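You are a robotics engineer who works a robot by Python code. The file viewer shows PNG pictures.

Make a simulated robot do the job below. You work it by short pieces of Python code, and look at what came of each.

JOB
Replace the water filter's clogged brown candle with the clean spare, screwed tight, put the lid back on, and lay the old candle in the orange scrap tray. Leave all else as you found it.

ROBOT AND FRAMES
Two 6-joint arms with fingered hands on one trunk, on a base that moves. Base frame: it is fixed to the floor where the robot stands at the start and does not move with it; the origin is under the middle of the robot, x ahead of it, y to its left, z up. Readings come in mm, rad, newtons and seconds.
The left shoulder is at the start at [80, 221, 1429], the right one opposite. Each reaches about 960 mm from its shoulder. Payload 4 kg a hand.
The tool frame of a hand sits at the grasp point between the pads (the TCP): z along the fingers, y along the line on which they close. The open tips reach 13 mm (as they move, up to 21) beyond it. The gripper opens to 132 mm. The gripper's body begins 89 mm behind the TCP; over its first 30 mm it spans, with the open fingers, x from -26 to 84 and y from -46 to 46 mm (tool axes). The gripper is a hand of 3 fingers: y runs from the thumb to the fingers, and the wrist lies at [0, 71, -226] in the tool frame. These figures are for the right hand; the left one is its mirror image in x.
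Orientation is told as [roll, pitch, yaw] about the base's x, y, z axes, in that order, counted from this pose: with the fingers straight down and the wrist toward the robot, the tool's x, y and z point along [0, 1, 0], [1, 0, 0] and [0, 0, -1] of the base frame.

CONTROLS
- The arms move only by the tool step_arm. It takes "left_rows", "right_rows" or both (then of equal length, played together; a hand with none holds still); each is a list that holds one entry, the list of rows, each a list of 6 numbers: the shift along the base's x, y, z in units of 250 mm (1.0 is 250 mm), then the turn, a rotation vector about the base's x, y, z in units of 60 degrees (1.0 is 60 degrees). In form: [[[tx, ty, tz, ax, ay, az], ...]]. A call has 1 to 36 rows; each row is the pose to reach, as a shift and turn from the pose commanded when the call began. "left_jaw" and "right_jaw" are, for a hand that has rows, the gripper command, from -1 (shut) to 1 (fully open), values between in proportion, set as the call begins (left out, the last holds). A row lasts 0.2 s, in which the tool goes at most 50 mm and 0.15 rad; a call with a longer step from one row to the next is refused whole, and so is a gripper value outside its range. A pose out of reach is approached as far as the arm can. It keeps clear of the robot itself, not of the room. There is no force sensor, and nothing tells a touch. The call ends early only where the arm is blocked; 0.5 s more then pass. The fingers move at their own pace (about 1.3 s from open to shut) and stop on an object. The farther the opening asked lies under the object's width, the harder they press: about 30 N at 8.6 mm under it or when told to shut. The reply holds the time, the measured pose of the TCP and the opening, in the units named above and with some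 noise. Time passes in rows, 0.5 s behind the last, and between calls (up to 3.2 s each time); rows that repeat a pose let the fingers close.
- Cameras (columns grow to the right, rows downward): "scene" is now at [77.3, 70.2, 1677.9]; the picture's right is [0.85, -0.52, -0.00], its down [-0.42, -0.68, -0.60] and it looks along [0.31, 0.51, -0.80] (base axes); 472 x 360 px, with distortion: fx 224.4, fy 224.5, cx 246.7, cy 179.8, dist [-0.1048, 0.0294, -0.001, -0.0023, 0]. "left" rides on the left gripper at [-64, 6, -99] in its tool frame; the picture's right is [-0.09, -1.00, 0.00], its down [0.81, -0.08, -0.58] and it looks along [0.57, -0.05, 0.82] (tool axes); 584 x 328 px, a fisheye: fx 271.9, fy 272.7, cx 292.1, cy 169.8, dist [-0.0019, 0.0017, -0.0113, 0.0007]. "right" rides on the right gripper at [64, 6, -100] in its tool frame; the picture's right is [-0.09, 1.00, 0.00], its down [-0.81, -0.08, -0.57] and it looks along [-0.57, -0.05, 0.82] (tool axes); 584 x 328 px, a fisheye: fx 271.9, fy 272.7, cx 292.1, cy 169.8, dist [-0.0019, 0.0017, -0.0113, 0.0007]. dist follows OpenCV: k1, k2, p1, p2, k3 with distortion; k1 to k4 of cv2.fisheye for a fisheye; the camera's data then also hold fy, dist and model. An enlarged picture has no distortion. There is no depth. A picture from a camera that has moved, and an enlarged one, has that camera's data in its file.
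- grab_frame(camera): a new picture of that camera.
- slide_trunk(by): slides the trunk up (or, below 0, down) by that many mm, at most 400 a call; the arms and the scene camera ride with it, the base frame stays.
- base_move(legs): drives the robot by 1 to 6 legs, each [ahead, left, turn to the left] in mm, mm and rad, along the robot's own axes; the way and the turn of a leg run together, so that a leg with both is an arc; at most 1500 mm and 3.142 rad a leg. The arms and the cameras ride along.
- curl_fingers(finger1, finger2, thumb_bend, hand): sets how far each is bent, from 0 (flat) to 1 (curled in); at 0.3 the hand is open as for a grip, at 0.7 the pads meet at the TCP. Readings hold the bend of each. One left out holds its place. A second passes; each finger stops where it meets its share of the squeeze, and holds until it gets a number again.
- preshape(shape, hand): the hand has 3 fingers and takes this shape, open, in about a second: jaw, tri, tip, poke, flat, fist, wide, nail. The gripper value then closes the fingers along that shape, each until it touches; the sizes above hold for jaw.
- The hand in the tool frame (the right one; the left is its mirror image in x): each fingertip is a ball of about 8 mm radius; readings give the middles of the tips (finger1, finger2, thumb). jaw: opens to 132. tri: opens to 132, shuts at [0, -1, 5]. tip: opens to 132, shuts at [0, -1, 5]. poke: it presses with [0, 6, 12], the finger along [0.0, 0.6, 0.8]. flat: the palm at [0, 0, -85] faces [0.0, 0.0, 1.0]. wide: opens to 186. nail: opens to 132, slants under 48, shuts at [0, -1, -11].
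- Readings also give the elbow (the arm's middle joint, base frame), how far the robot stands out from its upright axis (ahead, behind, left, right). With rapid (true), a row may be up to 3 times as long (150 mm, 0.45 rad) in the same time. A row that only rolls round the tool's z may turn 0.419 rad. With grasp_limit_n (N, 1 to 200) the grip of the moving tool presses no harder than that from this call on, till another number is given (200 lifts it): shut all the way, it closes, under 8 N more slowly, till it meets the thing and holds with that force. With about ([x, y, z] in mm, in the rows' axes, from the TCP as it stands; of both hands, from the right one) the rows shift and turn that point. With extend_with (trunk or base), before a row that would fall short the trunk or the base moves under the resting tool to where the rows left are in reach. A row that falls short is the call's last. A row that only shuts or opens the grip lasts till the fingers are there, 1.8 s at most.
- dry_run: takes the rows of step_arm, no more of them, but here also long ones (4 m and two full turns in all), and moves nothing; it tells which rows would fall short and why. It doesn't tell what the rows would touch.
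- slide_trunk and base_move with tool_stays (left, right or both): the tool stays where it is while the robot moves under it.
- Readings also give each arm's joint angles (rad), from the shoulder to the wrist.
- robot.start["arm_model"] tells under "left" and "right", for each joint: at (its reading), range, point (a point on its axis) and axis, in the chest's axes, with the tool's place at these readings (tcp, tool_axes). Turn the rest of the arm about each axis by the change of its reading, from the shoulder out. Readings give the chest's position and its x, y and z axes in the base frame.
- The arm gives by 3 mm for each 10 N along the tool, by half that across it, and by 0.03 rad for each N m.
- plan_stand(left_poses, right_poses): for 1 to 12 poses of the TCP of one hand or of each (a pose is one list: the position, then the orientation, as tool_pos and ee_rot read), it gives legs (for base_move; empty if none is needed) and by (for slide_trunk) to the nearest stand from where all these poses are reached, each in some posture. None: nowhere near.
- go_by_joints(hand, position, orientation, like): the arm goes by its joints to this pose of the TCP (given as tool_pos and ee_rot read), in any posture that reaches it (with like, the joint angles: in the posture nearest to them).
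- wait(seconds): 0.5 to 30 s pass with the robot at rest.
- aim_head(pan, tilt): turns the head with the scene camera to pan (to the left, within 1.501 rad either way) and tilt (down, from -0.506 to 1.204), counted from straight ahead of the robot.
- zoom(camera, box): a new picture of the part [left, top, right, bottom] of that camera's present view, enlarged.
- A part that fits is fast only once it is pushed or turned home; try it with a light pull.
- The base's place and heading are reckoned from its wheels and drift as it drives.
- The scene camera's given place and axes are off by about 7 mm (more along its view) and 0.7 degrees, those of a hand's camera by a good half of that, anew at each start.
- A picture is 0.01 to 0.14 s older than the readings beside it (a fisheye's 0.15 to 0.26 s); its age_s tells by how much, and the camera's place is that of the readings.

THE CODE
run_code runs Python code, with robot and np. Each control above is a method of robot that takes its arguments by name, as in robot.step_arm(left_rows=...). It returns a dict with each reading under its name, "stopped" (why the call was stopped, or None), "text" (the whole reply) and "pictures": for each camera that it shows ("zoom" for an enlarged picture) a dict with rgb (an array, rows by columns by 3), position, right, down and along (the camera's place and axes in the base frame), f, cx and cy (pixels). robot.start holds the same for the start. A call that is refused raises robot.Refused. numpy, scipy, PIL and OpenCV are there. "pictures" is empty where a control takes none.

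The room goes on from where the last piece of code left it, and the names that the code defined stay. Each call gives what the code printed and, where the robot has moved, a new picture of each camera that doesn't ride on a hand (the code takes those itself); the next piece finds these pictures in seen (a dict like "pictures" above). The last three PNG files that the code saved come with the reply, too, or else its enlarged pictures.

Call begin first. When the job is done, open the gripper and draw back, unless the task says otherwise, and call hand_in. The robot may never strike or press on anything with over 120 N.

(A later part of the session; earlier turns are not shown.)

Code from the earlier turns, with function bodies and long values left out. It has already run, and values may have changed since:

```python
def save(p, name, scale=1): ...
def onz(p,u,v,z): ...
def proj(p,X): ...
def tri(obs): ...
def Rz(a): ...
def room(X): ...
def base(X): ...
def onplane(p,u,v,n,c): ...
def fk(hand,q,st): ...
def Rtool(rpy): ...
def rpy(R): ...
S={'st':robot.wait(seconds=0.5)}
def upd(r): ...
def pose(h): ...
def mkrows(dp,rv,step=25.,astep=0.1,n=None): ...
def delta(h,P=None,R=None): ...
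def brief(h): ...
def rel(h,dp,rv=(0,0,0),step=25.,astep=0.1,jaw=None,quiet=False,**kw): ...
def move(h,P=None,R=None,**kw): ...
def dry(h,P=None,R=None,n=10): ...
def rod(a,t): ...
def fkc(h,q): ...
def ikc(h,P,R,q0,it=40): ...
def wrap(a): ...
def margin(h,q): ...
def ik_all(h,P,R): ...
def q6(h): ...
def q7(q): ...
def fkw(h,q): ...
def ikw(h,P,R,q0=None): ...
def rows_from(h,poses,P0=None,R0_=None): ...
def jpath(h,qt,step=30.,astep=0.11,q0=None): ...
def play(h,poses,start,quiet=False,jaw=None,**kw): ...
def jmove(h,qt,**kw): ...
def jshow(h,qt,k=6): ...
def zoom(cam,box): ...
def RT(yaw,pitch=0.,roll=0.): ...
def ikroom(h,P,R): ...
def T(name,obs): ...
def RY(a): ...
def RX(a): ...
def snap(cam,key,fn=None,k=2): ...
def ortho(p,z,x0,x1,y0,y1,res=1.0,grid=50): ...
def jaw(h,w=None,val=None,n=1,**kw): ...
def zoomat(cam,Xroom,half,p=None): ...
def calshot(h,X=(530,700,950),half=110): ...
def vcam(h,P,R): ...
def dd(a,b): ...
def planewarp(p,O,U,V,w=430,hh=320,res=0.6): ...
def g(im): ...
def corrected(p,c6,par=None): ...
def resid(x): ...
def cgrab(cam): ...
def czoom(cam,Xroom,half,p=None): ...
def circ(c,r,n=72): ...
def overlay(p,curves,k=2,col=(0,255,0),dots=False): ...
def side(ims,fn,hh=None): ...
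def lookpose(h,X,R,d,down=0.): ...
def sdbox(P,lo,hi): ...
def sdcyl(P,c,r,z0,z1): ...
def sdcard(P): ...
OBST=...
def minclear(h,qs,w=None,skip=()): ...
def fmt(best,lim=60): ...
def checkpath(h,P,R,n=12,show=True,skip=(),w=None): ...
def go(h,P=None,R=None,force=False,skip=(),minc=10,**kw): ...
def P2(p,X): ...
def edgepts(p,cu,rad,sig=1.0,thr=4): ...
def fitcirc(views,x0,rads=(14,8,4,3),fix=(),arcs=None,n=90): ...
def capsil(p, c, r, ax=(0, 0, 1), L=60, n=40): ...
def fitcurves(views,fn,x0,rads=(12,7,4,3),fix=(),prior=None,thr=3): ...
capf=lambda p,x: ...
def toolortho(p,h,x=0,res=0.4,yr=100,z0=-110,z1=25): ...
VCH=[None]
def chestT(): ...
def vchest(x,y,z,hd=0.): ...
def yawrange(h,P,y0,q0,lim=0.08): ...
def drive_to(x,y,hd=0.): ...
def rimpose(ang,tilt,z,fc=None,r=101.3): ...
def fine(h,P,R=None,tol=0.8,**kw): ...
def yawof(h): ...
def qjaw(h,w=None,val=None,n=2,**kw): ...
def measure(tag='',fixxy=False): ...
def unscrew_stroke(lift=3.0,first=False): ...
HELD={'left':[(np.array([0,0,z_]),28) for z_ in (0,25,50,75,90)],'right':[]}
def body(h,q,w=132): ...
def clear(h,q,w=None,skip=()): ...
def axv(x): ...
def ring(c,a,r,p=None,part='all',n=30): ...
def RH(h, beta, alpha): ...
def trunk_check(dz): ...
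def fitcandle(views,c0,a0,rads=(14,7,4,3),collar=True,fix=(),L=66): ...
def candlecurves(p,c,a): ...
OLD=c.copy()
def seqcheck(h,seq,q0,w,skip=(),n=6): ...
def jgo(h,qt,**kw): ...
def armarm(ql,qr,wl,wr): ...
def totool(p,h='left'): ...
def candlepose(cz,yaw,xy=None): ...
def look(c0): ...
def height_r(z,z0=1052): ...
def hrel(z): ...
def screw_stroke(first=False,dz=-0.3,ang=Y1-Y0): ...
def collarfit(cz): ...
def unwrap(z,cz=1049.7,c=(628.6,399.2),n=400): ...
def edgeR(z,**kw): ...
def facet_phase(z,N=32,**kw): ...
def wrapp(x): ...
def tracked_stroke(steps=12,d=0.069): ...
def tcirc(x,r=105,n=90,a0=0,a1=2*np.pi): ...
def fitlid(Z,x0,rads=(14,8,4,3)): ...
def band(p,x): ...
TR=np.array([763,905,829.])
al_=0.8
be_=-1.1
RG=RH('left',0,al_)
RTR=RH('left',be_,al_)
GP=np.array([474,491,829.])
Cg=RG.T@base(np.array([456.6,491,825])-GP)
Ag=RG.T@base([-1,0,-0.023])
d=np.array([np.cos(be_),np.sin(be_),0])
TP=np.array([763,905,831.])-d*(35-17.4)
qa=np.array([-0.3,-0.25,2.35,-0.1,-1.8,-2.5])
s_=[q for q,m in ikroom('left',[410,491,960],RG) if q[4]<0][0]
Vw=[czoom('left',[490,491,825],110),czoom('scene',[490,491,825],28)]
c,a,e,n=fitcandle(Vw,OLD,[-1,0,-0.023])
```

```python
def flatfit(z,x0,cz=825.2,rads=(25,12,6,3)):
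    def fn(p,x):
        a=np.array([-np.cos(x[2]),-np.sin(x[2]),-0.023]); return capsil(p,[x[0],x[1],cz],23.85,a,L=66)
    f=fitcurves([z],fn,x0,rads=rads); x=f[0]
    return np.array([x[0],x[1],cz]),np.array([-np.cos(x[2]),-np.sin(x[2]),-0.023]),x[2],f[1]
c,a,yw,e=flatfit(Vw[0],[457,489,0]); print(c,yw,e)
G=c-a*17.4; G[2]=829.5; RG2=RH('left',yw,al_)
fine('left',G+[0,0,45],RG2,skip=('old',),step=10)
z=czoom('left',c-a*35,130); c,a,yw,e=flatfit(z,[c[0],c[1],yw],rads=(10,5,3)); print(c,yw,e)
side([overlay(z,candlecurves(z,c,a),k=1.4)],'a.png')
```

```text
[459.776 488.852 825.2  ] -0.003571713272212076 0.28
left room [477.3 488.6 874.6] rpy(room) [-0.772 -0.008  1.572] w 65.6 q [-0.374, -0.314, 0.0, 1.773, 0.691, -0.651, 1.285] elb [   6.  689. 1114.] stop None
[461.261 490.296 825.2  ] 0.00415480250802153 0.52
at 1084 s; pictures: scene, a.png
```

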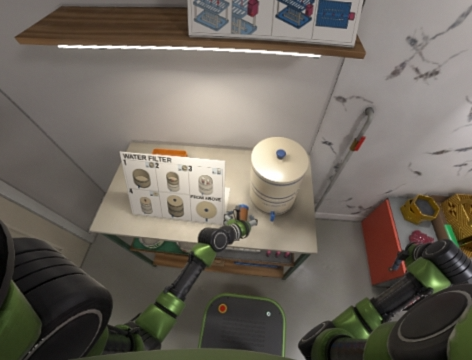

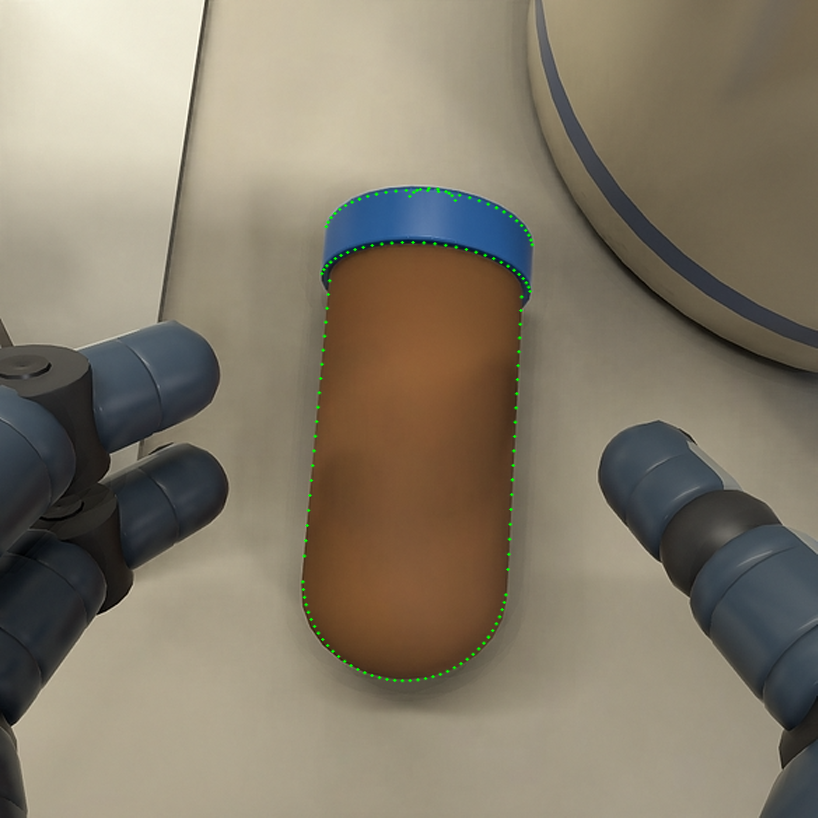

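```python
G=np.array([478.5,489.6,829.5])
fine('left',G,RG,skip=('old',),step=7,minc=5,tol=1.0)
jaw('left',val=-1,n=3,grasp_limit_n=8); jaw('left',val=-1,n=3,grasp_limit_n=200); brief('left')
z0=czoom('left',c-a*35,150)
P,A=pose('left'); c,a,yw,e=flatfit(z0,[c[0],c[1],yw],rads=(10,5,3)); Cg=A.T@(base(c)-P); Ag=A.T@base(a); print(c,yw,e,Cg,Ag)
rel('left',[0,0,25],step=4); print(S['st']['left_fingertips'],S['st']['left_width'])
del OBST['old']; HELD['left']=[(Cg-Ag*d_,26) for d_ in (0,25,50,70)]+[(Cg-Ag*90,7)]
go('left',[420,491,930],RG,step=12); print(S['st']['left_fingertips'],S['st']['left_width'])
P,A=pose('left'); cN=room(P+A@Cg); aN=room(A@Ag); z1=czoom('left',cN-aN*35,150)
side([z0['rgb'],overlay(z1,candlecurves(z1,cN,aN),k=1)],'a.png')
```

```text
left room [478.  489.5 829.4] rpy(room) [-0.772  0.003  1.57 ] w 65.6 q [-0.368, -0.279, 0.0, 1.609, 0.838, -0.56, 1.115] elb [  22.  685. 1110.] stop None
left w 42.6 bend [0.58, 0.57, 0.57] tips [[-11.9, 29.1, 4.7], [11.6, 29.9, 5.2], [-0.5, -29.6, 3.9]] None
left w 42.3 bend [0.58, 0.57, 0.57] tips [[-11.9, 28.4, 4.7], [11.9, 28.8, 5.1], [-0.4, -28.3, 2.4]] None
left room [478.2 489.6 829.3] rpy(room) [-0.772  0.003  1.57 ] w 42.3 q [-0.368, -0.279, 0.0, 1.609, 0.84, -0.559, 1.114] elb [  21.  684. 1111.] stop None
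[459.181 492.034 825.2  ] -0.031999794068187544 1.41 [ 16.497   2.408 -10.349] [ 0.732  0.031 -0.681]
left room [479.6 488.8 853.5] rpy(room) [-0.77   0.002  1.571] w 42.3 q [-0.367, -0.298, 0.0, 1.698, 0.761, -0.613, 1.208] elb [  15.  685. 1110.] stop None
[[-11.9, 28.4, 4.7], [11.9, 28.8, 5.1], [-0.4, -28.3, 2.4]] 42.3
  path margin 0.53 q [-0.46 -0.47  2.04  0.54 -0.69  1.49] clear {'table': (32, 'held'), 'card': (26, 'kn'), 'filt': (35, 'held'), 'tap': (41, 'kn'), 'cardbase': (53, 'tip')}
left room [418.4 491.1 935.6] rpy(room) [-0.77   0.002  1.571] w 42.2 q [-0.471, -0.485, 0.0, 2.063, 0.52, -0.693, 1.52] elb [ -41.  724. 1132.] stop None
[[-11.9, 28.4, 4.7], [11.9, 28.8, 5.1], [-0.4, -28.3, 2.4]] 42.2
at 1093 s; pictures: scene, a.png
```

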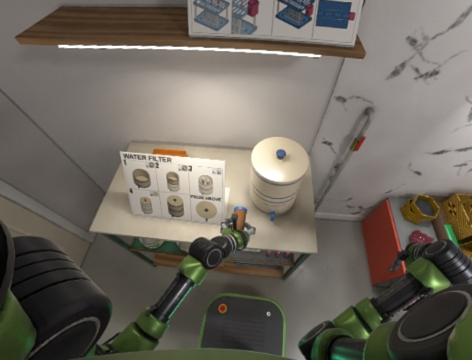

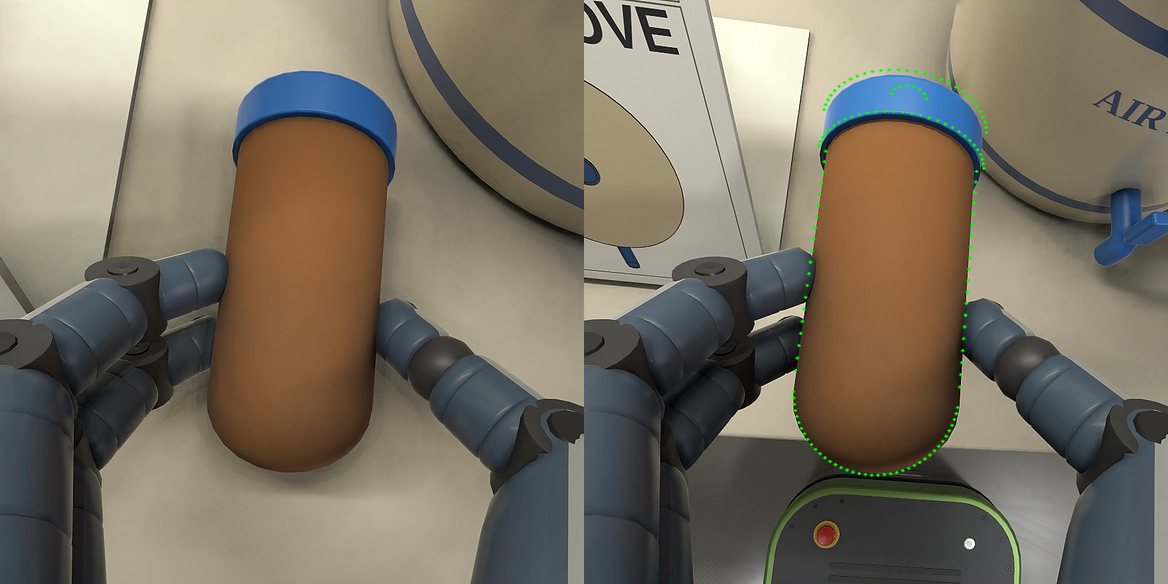

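```python
go('left',[430,500,1060],RH('left',0,al_),step=20,minc=15)
upd(robot.slide_trunk(by=90)); brief('left'); print(fmt(clear('left',q6('left')),120))
robot.aim_head(pan=0.8,tilt=1.0); save(cgrab('scene'),'a.png',2)
```

```text
path margin 0.18 q [-0.39 -0.42  2.39  0.44 -1.08  1.67] clear {}
left room [ 429.6  501.3 1055.6] rpy(room) [-0.77   0.002  1.571] w 41.9 q [-0.405, -0.438, 0.0, 2.391, 0.436, -1.054, 1.669] elb [ -28.  708. 1124.] stop None
left room [ 428.4  500.9 1144. ] rpy(room) [-0.77   0.002  1.571] w 41.9 q [-0.408, -0.436, 0.0, 2.393, 0.433, -1.059, 1.674] elb [ -29.  710. 1212.] stop None
{'filt': (89, 'held')}
at 1098 s; pictures: scene, a.png
```

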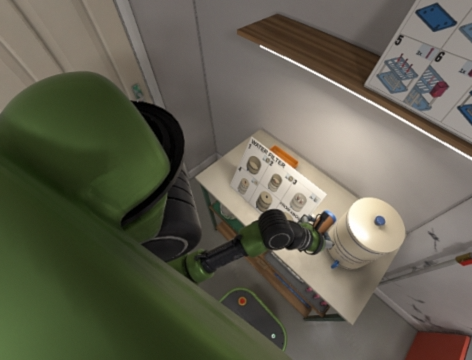

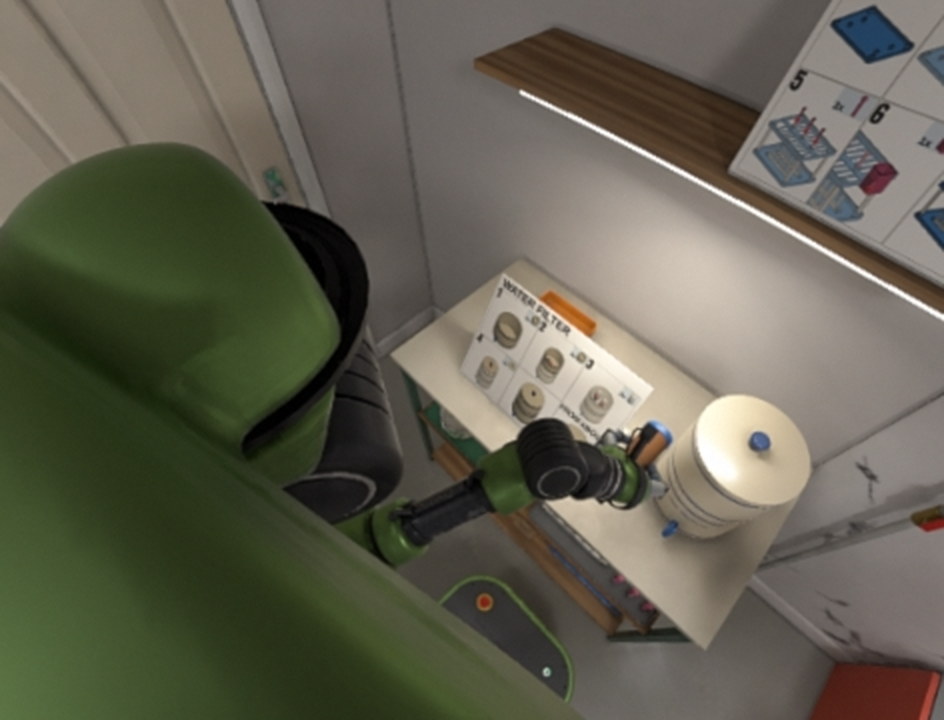

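```python
p=cgrab('scene'); print('corner',room(onz(p,436/2,312/2,0)))
drive_to(0,780); drive_to(0,1080); brief('left'); brief('right')
robot.aim_head(pan=0.1,tilt=0.9); p=cgrab('scene')
side([overlay(p,[[603,990,1070],[603,566,1070],[357,1168,800],[692,812,827],[830,997,827],[830,812,827],[692,997,827]],k=2.5)],'a.png')
```

```text
corner [ 920.905 1729.185   -0.   ]
stopped None base [  1. 755.   0.] -0.012 chest [   4.  752. 1569.]
stopped None base [   2. 1079.    0.] -0.012 chest [   6. 1080. 1568.]
left room [ 435.2 1143.5 1145.1] rpy(room) [-0.773  0.     1.574] w 42.5 q [-0.408, -0.436, 0.0, 2.395, 0.431, -1.058, 1.672] elb [ -27. 1349. 1210.] stop None
right room [ 257.8  613.2 1099.6] rpy(room) [ 0.099 -0.269  2.887] w 65.4 q [0.895, -0.188, 0.0, 2.293, 0.199, -1.71, 2.508] elb [  60.  882. 1194.] stop None
at 1105 s; pictures: scene, a.png
```

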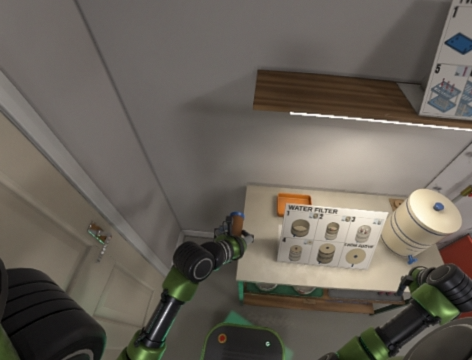

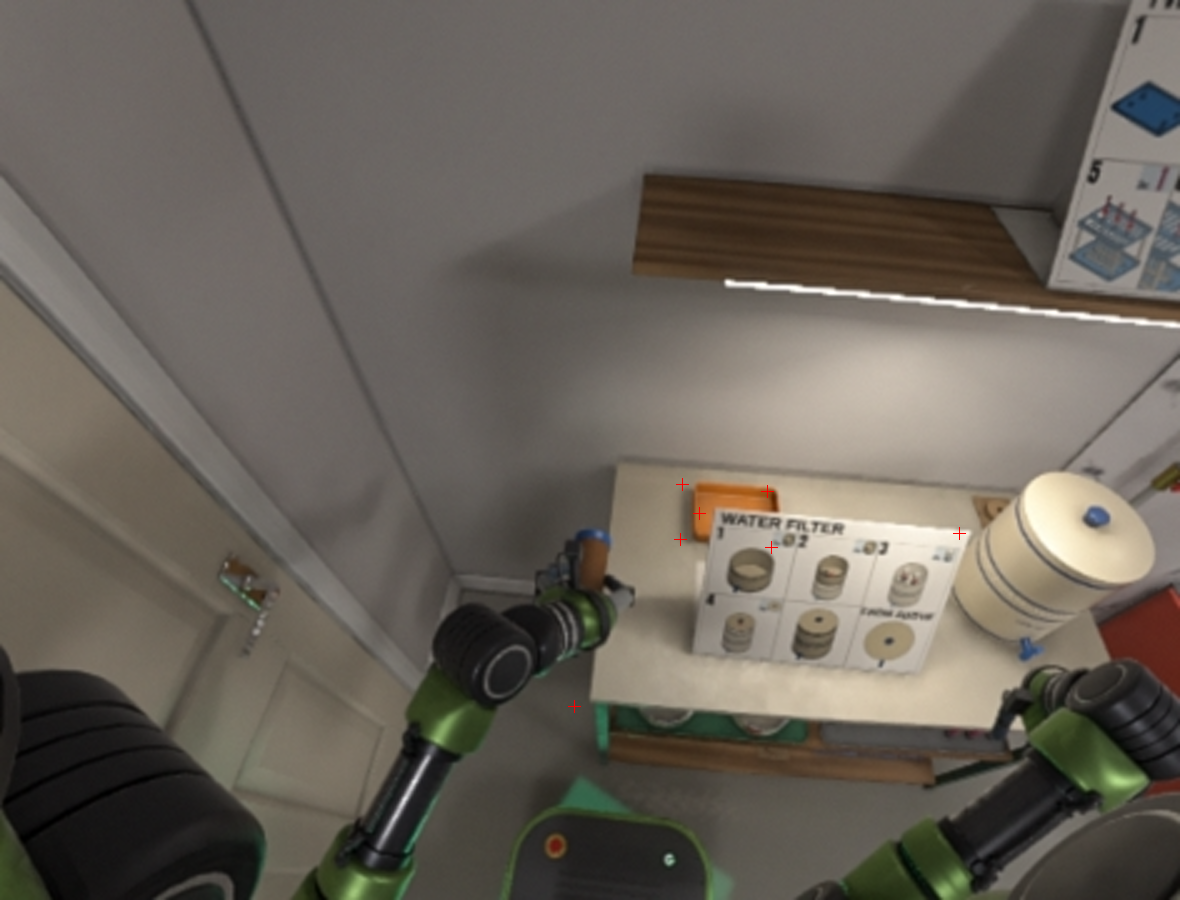

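```python
z=zoom('scene',[190,295,310,360]); save(z,'a.png',2)
qr=np.array([1.35,-0.3,2.3,0.0,-1.7,2.5])
vchest(70,1080,1300); print(fmt(clear('right',qr),150)); P,A,pts=fkw('right',qr); print(room(P),room(pts[4])); VCH[0]=None
jgo('right',qr)
go('left',[500,1180,1220],RH('left',-0.4,al_),step=20,force=False) if False else None
C_,c_=chestT(); print(room(c_))
s_=ikroom('left',[490,1180,1215],RH('left',-0.4,al_)); print(s_)
```

```text
{'table': (138, 'kn')}
[147.615 604.571 808.098] [ 200.902  611.271 1038.327]
  jgo clear {} margin 0.27
right room [  79.   602.4 1073.4] rpy(room) [ 0.197 -0.451  2.317] w 65.4 q [1.349, -0.298, 0.0, 2.292, 0.0, -1.695, 2.498] elb [  67.  926. 1198.] stop None
[   4.863 1078.22  1568.1  ]
[(array([ 0.047, -0.103,  2.348,  0.965, -1.749,  1.284]), 0.22), (array([ 0.048, -0.103,  2.348, -2.177,  1.749, -1.857]), 0.22)]
at 1108 s; pictures: scene, a.png
```

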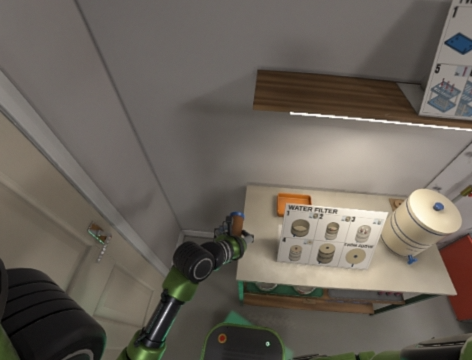

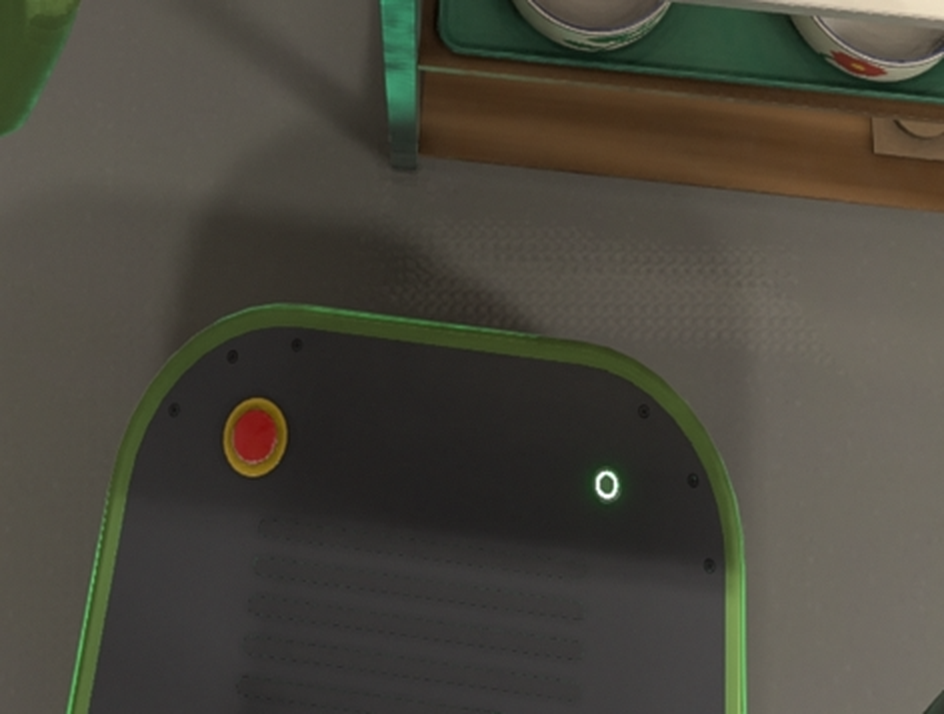

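```python
go('left',[490,1180,1215],RH('left',-0.4,al_),step=20)
trunk_check(-268); upd(robot.slide_trunk(by=-268)); drive_to(68,1058); brief('left'); brief('right')
go('left',[690,1110,945],RH('left',-0.6,al_),step=20); upd(robot.wait(seconds=0.7))
robot.aim_head(pan=-0.1,tilt=0.75)
zl=czoom('left',[763,885,820],130); zs=czoom('scene',[763,930,830],45)
side([overlay(z,[],k=1.5) for z in (zl,zs)],'a.png',800)
```

```text
path margin 0.16 q [ 0.05 -0.1   2.35  0.96 -1.75  1.28] clear {}
left room [ 489.6 1181.4 1215. ] rpy(room) [-0.771  0.001  1.172] w 42.5 q [0.051, -0.113, 0.0, 2.363, 0.969, -1.749, 1.285] elb [  83. 1298. 1192.] stop None
[({}, {}), ({}, {})]
stopped None base [  72. 1059.    0.] -0.014 chest [  71. 1057. 1300.]
left room [ 555.9 1160.8  947.5] rpy(room) [-0.77   0.005  1.174] w 42.5 q [0.049, -0.113, 0.0, 2.361, 0.965, -1.747, 1.286] elb [ 147. 1276.  924.] stop None
right room [146.6 581.  807. ] rpy(room) [ 0.199 -0.451  2.317] w 65.4 q [1.349, -0.298, 0.0, 2.293, 0.0, -1.696, 2.498] elb [130. 907. 930.] stop None
  path margin 0.23 q [-0.03  0.29  1.85  1.01 -1.78  1.14] clear {}
left room [ 690.9 1110.3  942.9] rpy(room) [-0.771 -0.004  0.969] w 42.5 q [-0.033, 0.279, 0.0, 1.871, 1.002, -1.775, 1.138] elb [ 294. 1269.  951.] stop None
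at 1119 s; pictures: scene, a.png
```

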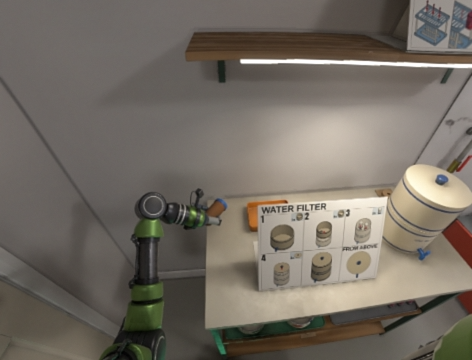

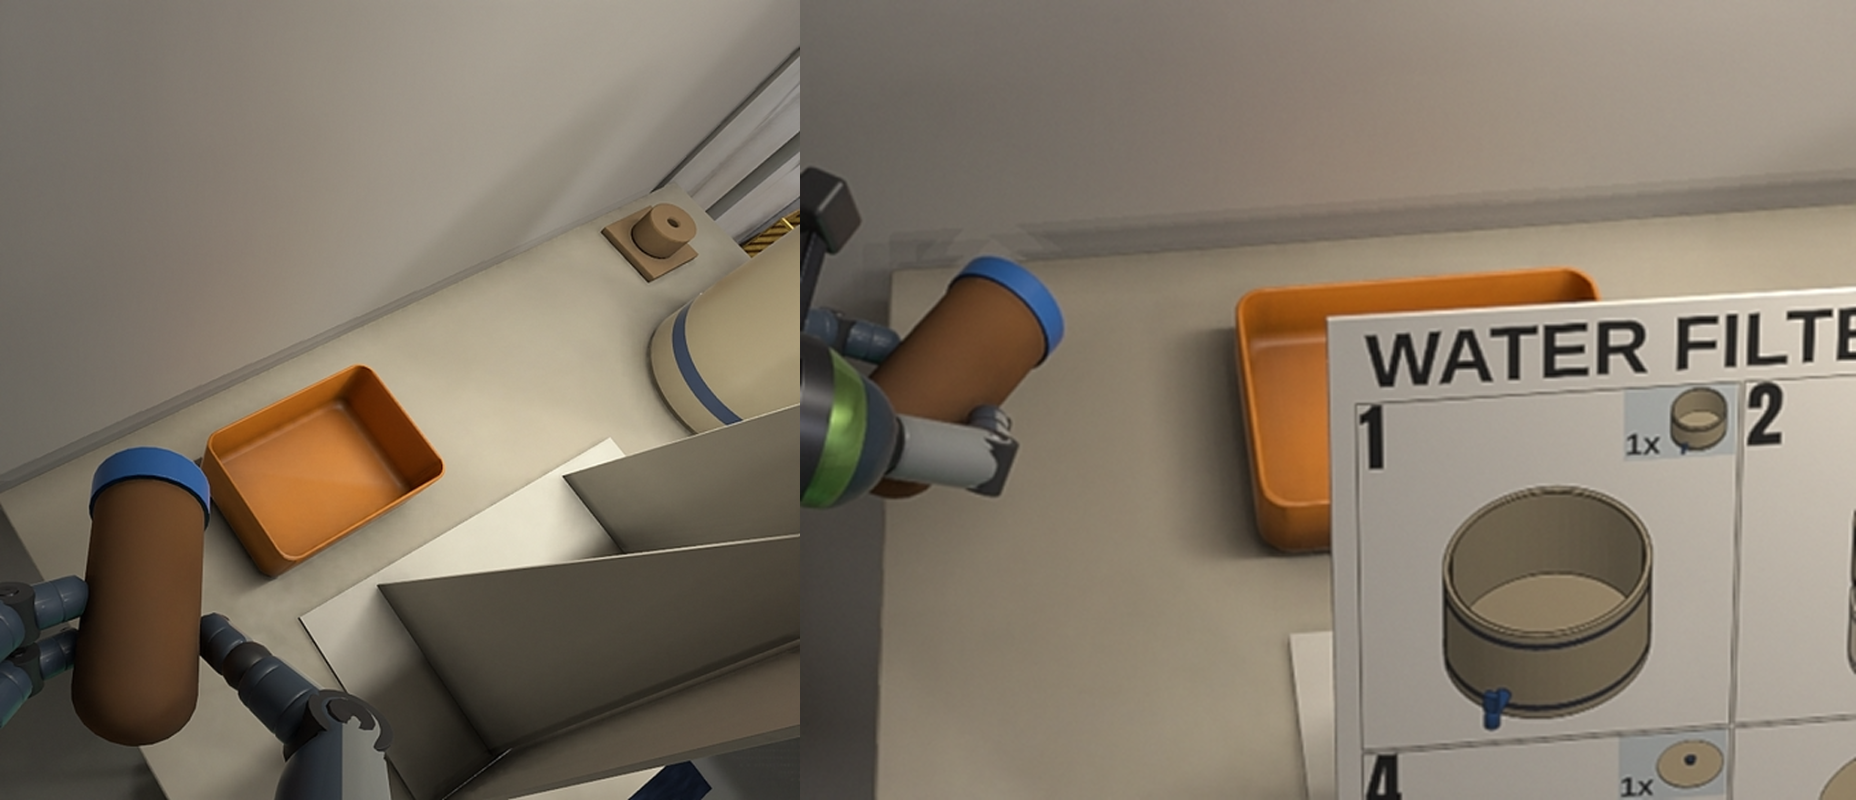

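```python
k=800/584
go('left',[735,1020,950],RH('left',-0.95,al_),step=15); upd(robot.wait(seconds=0.7))
zl2=czoom('left',[763,885,820],140)
ks=800/357
X=T('rim corner FL',[(zl,292,560,k),(zs,1272-800,505,ks)]); X2=T('rim corner RR',[(zl,359,365,k),(zs,1588-800,273,ks)])
def rect(p,x,cr=16):
    cx,cy,cz,a,b,th=x; R2=np.array([[np.cos(th),-np.sin(th)],[np.sin(th),np.cos(th)]]); out=[]
    for s,t in (((a,-b+cr),(a,b-cr)),((-a,-b+cr),(-a,b-cr)),((-a+cr,b),(a-cr,b)),((-a+cr,-b),(a-cr,-b))):
        L=np.linspace(s,t,25)@R2.T+[cx,cy]; out.append(np.c_[L,np.full(25,cz)])
    return out
side([overlay(z,rect(z,[763,883,X[2],65,88,0]),k=1.5) for z in (zl,zl2)],'a.png')
```

```text
path margin 0.13 q [-0.14  0.56  1.43  1.06 -1.88  0.9 ] clear {}
left room [ 734.9 1020.7  949.2] rpy(room) [-0.771  0.004  0.62 ] w 42.5 q [-0.147, 0.55, 0.0, 1.463, 1.066, -1.885, 0.915] elb [ 377. 1240. 1000.] stop None
rim corner FL [699.8 965.1 842. ] [1.2, 1.2]
rim corner RR [829.  790.7 835. ] [1.2, 1.2]
at 1122 s; pictures: scene, a.png
```

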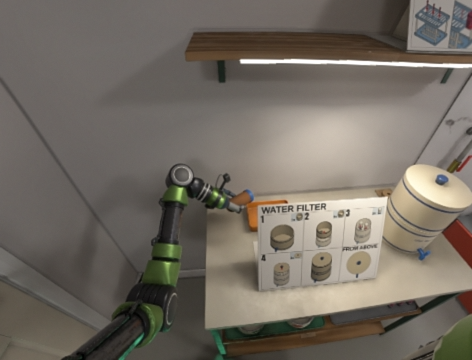

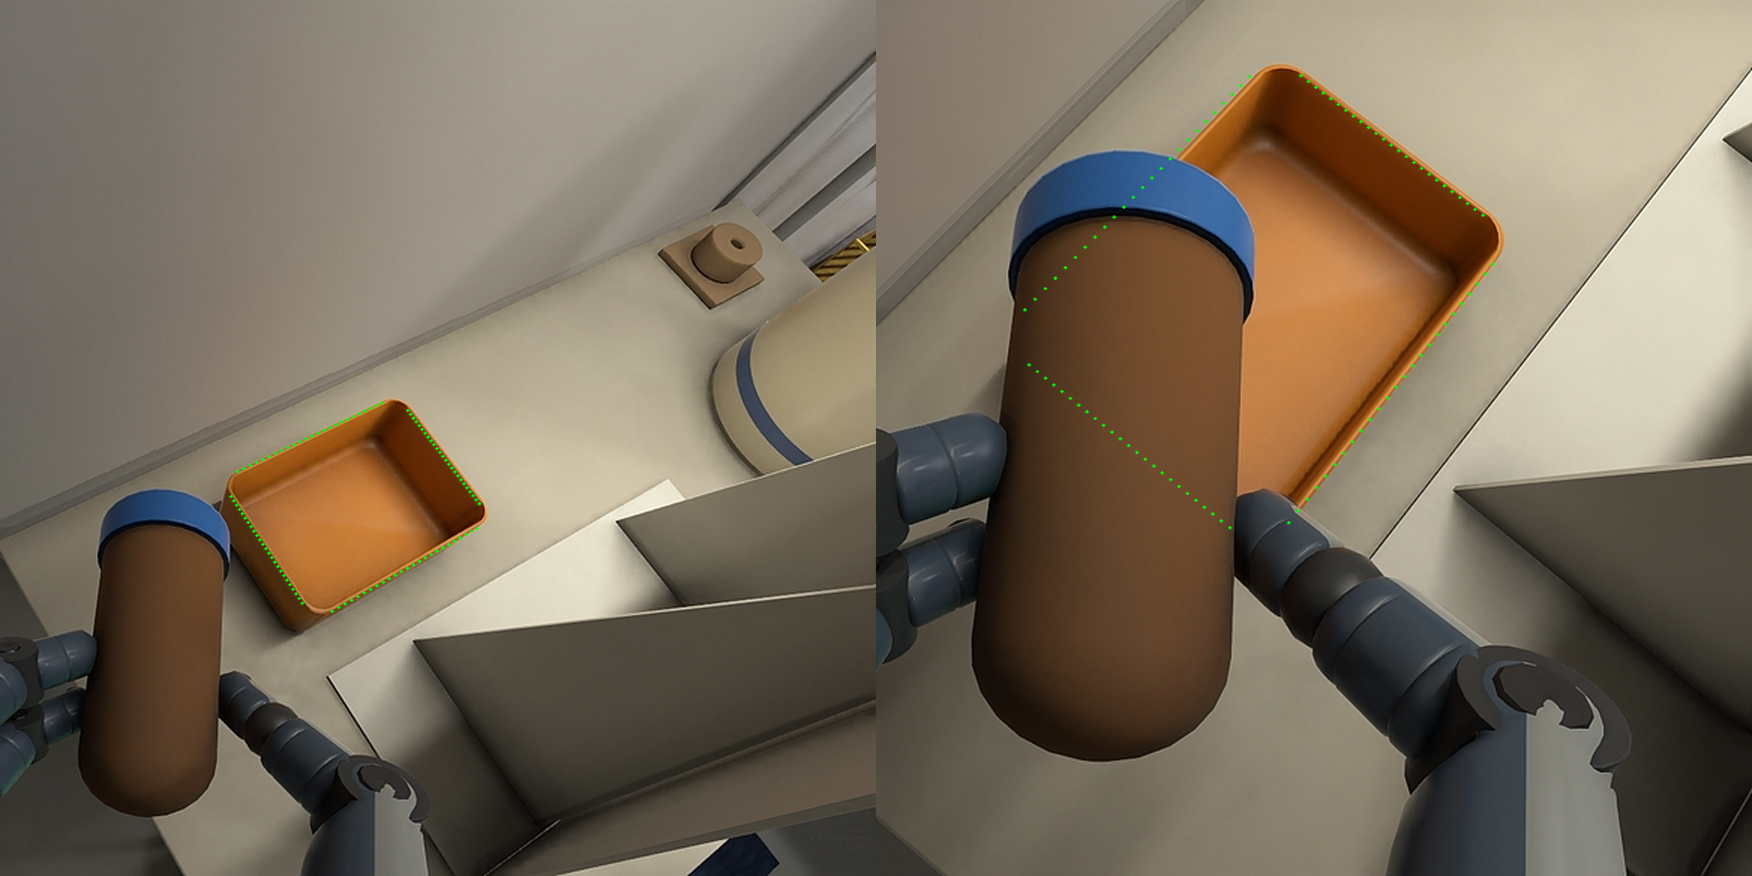

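```python
def orange(z):
    q=dict(z); im=np.asarray(z['rgb']).astype(np.float32); s=(im[...,0]-im[...,2])/(im[...,0]+5); m=np.clip((s-0.35)*4,0,1)*200; q['rgb']=np.repeat(m[...,None],3,2); return q
def rect2(p,x):
    r=rect(p,x)
    if p.get('tag')=='a': return [r[0],r[3]]+[r[1][:12]]
    if p.get('tag')=='b': return [r[0][:8],r[3],r[1][:16]]
    return [r[0],r[2][8:]]
oa=orange(zl); oa['tag']='a'; ob=orange(zl2); ob['tag']='b'; oc=orange(zs); oc['tag']='c'
tf=fitcurves([oa,ob,oc],rect2,[763,880,840,64,90,0],rads=(8,5,3)); print(tf)
TRC=tf[0]
be_=-1.12; RTR=RH('left',be_,al_); TP=np.array([TRC[0]+2,TRC[1]+5,832.])
fine('left',[TP[0],TP[1],905],RTR,step=12)
z=czoom('left',[TP[0],TP[1]-10,850],160); P,A=pose('left'); cN=room(P+A@Cg); aN=room(A@Ag); print(cN,aN,S['st']['left_fingertips'])
side([overlay(z,rect(z,TRC)+candlecurves(z,cN,aN),k=1.5),overlay(zl,rect(zl,TRC),k=1.5)],'a.png')
```

```text
(array([761.615, 883.504, 843.999,  63.877,  89.153,   0.003]), 0.25, [62, 49, 42])
left room [764.4 889.7 903. ] rpy(room) [-0.772 -0.001  0.453] w 42.5 q [-0.33, 0.806, 0.0, 0.876, 0.997, -1.7, 0.63] elb [ 431. 1180. 1069.] stop None
[758.226 907.836 898.91 ] [-0.409  0.912 -0.023] [[-12.2, 27.0, 3.7], [12.3, 27.5, 2.8], [0.4, -28.9, 3.4]]
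at 1127 s; pictures: scene, a.png
```

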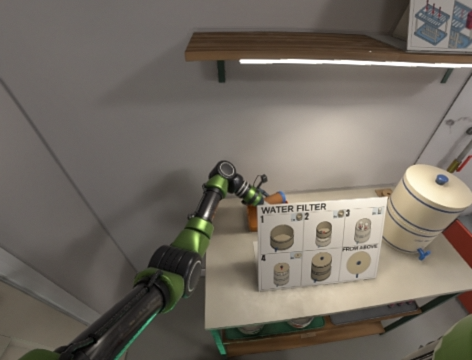

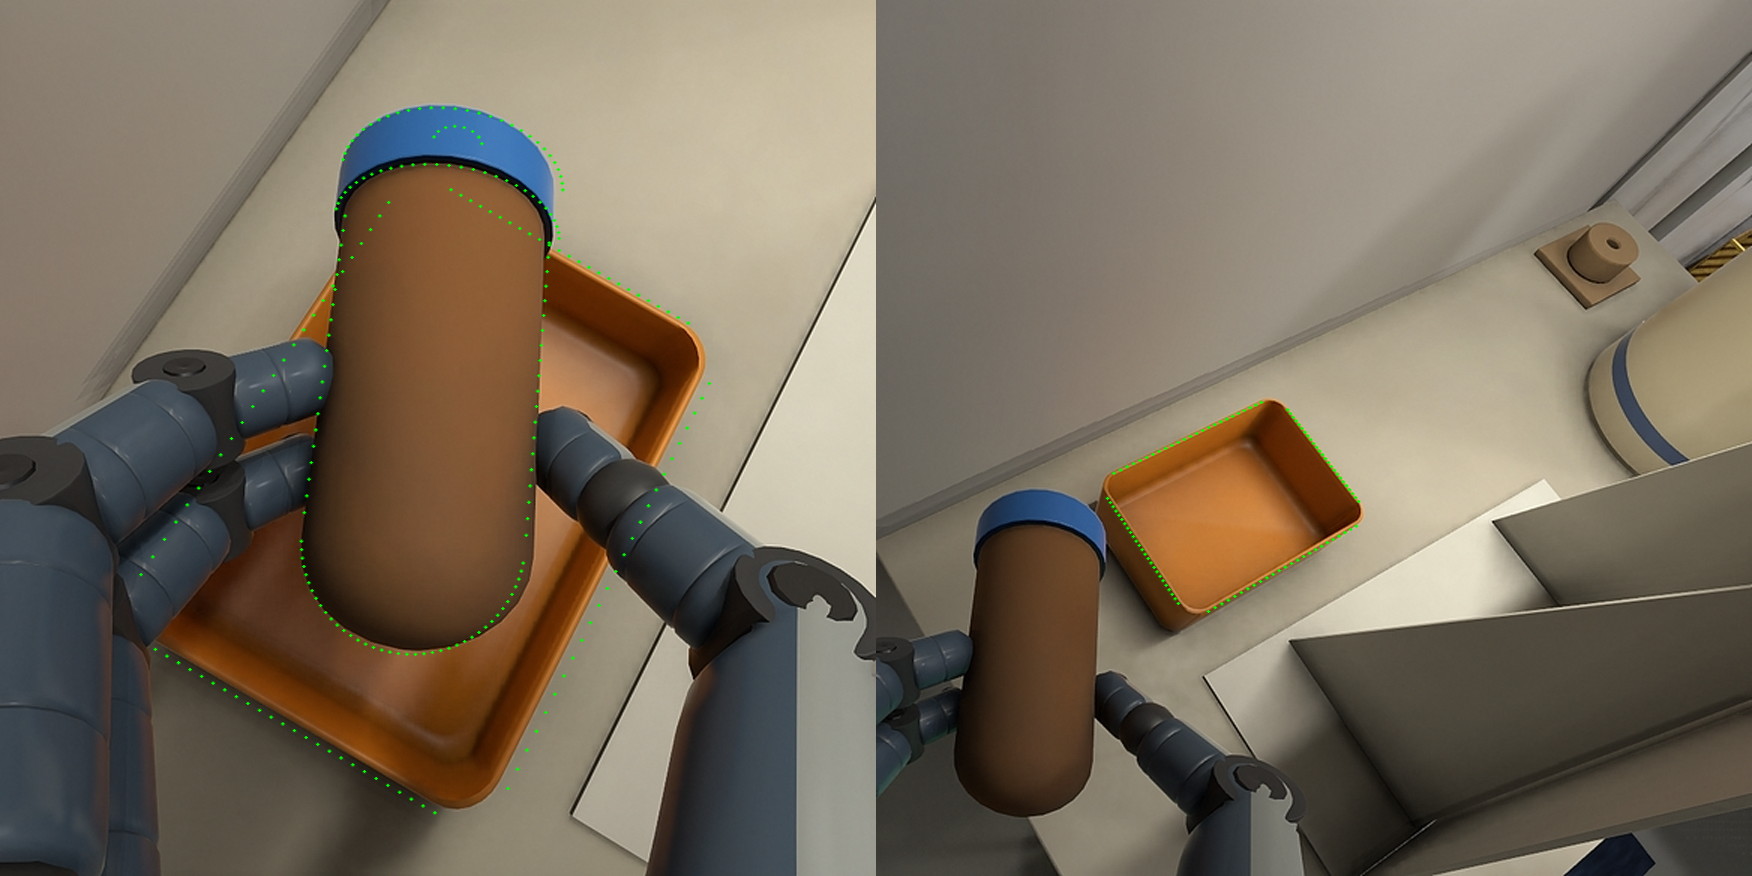

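```python
od=orange(z); od['tag']='d'
def rect3(p,x):
    r=rect(p,x)
    if p.get('tag')=='d': return [r[1][:5],r[1][-9:],r[2][:14],r[3][:10],r[0][4:9]]
    return rect2(p,x)
tf=fitcurves([oa,ob,oc,od],rect3,TRC+[1,0,-3,0,0,0],rads=(10,6,3)); print(tf); TRC=tf[0]
tf2=fitcurves([od],rect3,TRC,rads=(8,4,3),fix=(2,3,4,5)); print(tf2)
TP=np.array([tf2[0][0]+2,tf2[0][1]+5,832.])
fine('left',[TP[0],TP[1],865],RTR,step=8)
z=czoom('left',[TP[0],TP[1]-10,835],160); od=orange(z)
side([overlay(z,rect(z,tf2[0]),k=1.4),overlay(z['full'],[],k=2)],'a.png',680)
```

```text
(array([761.513, 883.138, 844.83 ,  63.668,  87.712,   0.003]), 0.44, [62, 49, 42, 29])
(array([764.897, 883.168, 844.83 ,  63.668,  87.712,   0.003]), 0.28, [43])
left room [766.5 890.3 864.2] rpy(room) [-0.775  0.     0.453] w 42.5 q [-0.325, 0.829, 0.0, 0.712, 0.99, -1.625, 0.506] elb [ 441. 1177. 1071.] stop None
at 1131 s; pictures: scene, a.png
```

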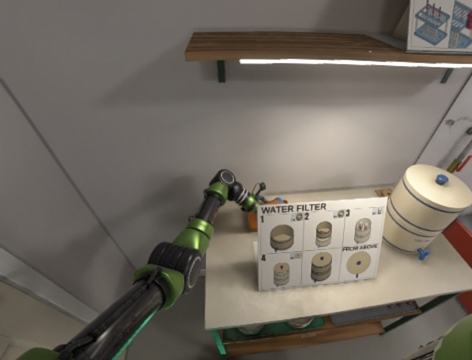

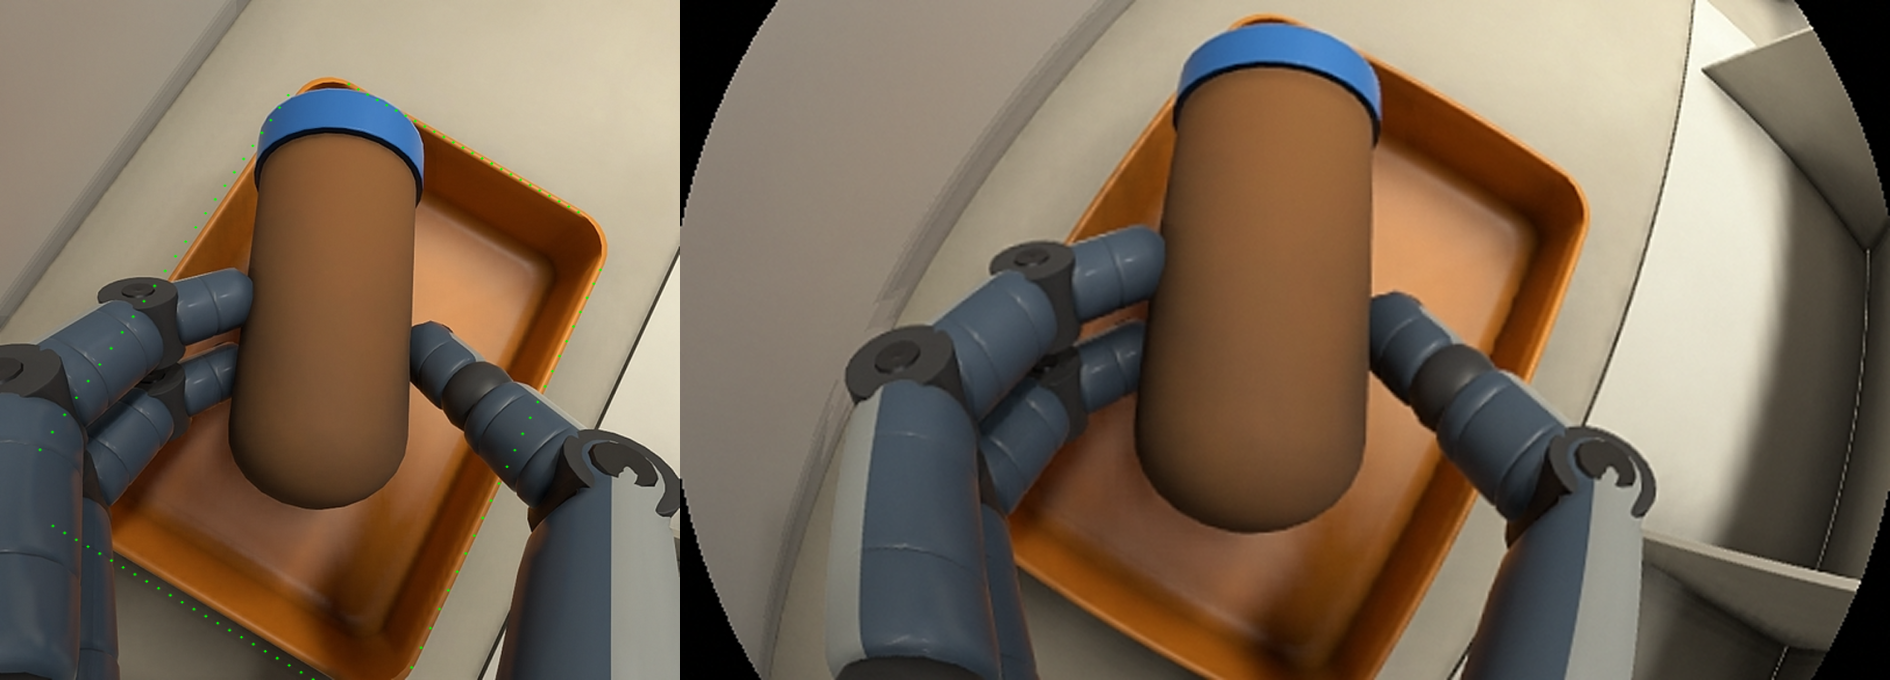

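```python
k=680/584
for zz_ in (841,844.8):
    print(zz_,'rear',room(onz(z,215/k,222/k,zz_)).round(1),'front',room(onz(z,575/k,330/k,zz_)).round(1),room(onz(z,445/k,600/k,zz_)).round(1),'right',room(onz(z,520/k,175/k,zz_)).round(1),'left',room(onz(z,200/k,600/k,zz_)).round(1))
RT2=RH('left',-1.24,al_); print(ikroom('left',[764,890,831],RT2))
```

```text
841 rear [825.9 865.2 841. ] front [698.6 834.  841. ] [699.  934.4 841. ] right [741.6 790.6 841. ] left [764.5 969.6 841. ]
844.8 rear [824.1 866.5 844.8] front [700.2 836.1 844.8] [700.6 933.7 844.8] right [742.1 793.9 844.8] left [764.3 968.  844.8]
[]
at 1131 s; pictures: none, as the robot has not moved
```

```python
rel('left',base([-2.5,-2,-6]),step=4)
checkpath('left',base([764,888,831]),RTR)
rel('left',[0,0,-18],step=3); print(S['st']['left_fingertips'])
rel('left',[0,0,-8],step=1.5); upd(robot.wait(seconds=0.5)); brief('left'); print(S['st']['left_fingertips'])
z=czoom('left',[766,875,825],160); P,A=pose('left'); cN=room(P+A@Cg); aN=room(A@Ag); print(cN,aN)
side([overlay(z,candlecurves(z,cN,aN),k=1.4),overlay(z['full'],[],k=2)],'a.png',680)
```

```text
left room [764.1 887.3 859. ] rpy(room) [-0.775  0.     0.453] w 42.5 q [-0.332, 0.827, 0.0, 0.7, 0.99, -1.613, 0.497] elb [ 436. 1176. 1075.] stop None
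  path margin 0.41 q [-0.33  0.91  0.45  0.99 -1.53  0.36] clear {'table': (3, 'held'), 'cardbase': (57, 'kn')}
left room [763.  886.1 842.9] rpy(room) [-0.775  0.     0.453] w 42.5 q [-0.332, 0.836, 0.0, 0.632, 0.988, -1.578, 0.449] elb [ 437. 1176. 1079.] stop None
[[-12.2, 27.0, 3.7], [12.3, 27.5, 2.8], [0.4, -28.9, 3.4]]
left room [764.1 888.  834.3] rpy(room) [-0.779 -0.001  0.451] w 42.6 q [-0.328, 0.857, 0.0, 0.567, 0.99, -1.557, 0.408] elb [ 442. 1176. 1083.] stop None
left room [764.2 888.2 834.2] rpy(room) [-0.779 -0.001  0.451] w 42.5 q [-0.328, 0.857, 0.0, 0.567, 0.99, -1.557, 0.407] elb [ 442. 1176. 1083.] stop None
[[-12.2, 27.0, 3.7], [12.3, 27.7, 5.4], [0.4, -28.9, 3.4]]
[758.099 906.377 829.976] [-0.407  0.913 -0.03 ]
at 1136 s; pictures: scene, a.png
```

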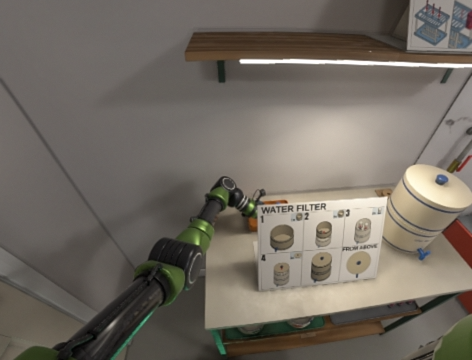

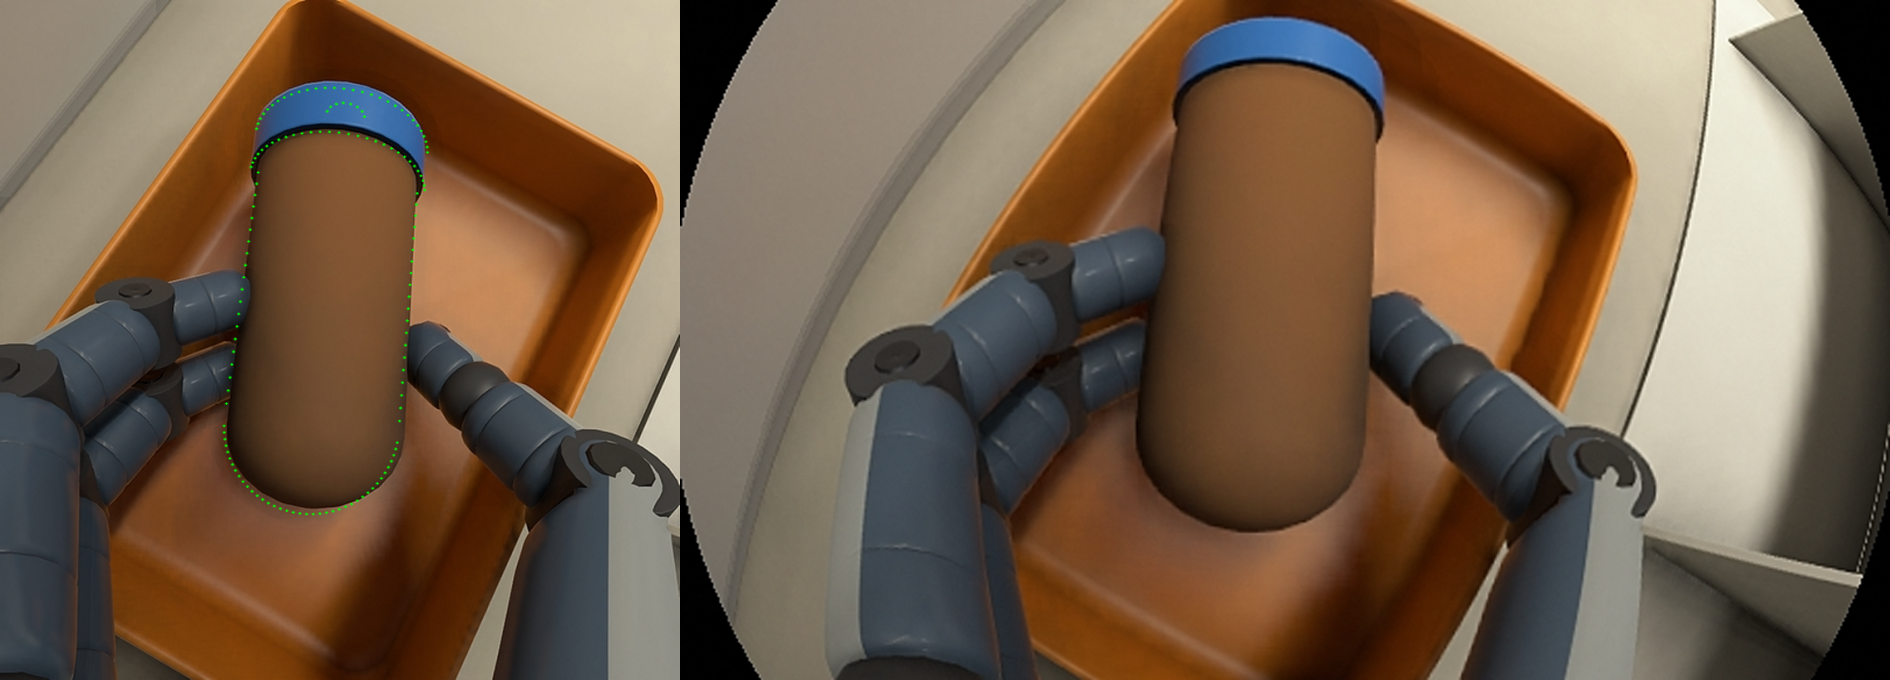

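```python
rel('left',[0,0,-2],step=1)
jaw('left',47,n=4); jaw('left',57,n=4); HELD['left']=[]
rel('left',[0,0,30],step=4); rel('left',[0,0,55],step=10); upd(robot.wait(seconds=2.0))
z=czoom('left',[763,883,825],150)
side([z['rgb'],overlay(z['full'],[],k=2)],'a.png',680)
```

```text
left room [765.2 888.7 832.6] rpy(room) [-0.781 -0.001  0.451] w 42.6 q [-0.328, 0.86, 0.0, 0.553, 0.991, -1.552, 0.398] elb [ 446. 1174. 1087.] stop None
left w 47.1 bend [0.57, 0.56, 0.56] tips [[-12.5, 29.1, 4.3], [12.2, 31.5, 5.8], [-0.2, -32.5, 4.5]] None
left w 58.3 bend [0.52, 0.53, 0.52] tips [[-12.4, 37.3, 5.1], [12.0, 36.2, 5.6], [0.3, -38.0, 4.0]] None
left room [764.9 886.5 861.2] rpy(room) [-0.777 -0.001  0.454] w 58.3 q [-0.332, 0.827, 0.0, 0.705, 0.99, -1.614, 0.503] elb [ 438. 1175. 1075.] stop None
left room [764.8 887.4 915.4] rpy(room) [-0.777 -0.003  0.454] w 58.3 q [-0.332, 0.81, 0.0, 0.897, 1.002, -1.709, 0.648] elb [ 432. 1179. 1066.] stop None
at 1144 s; pictures: scene, a.png
```

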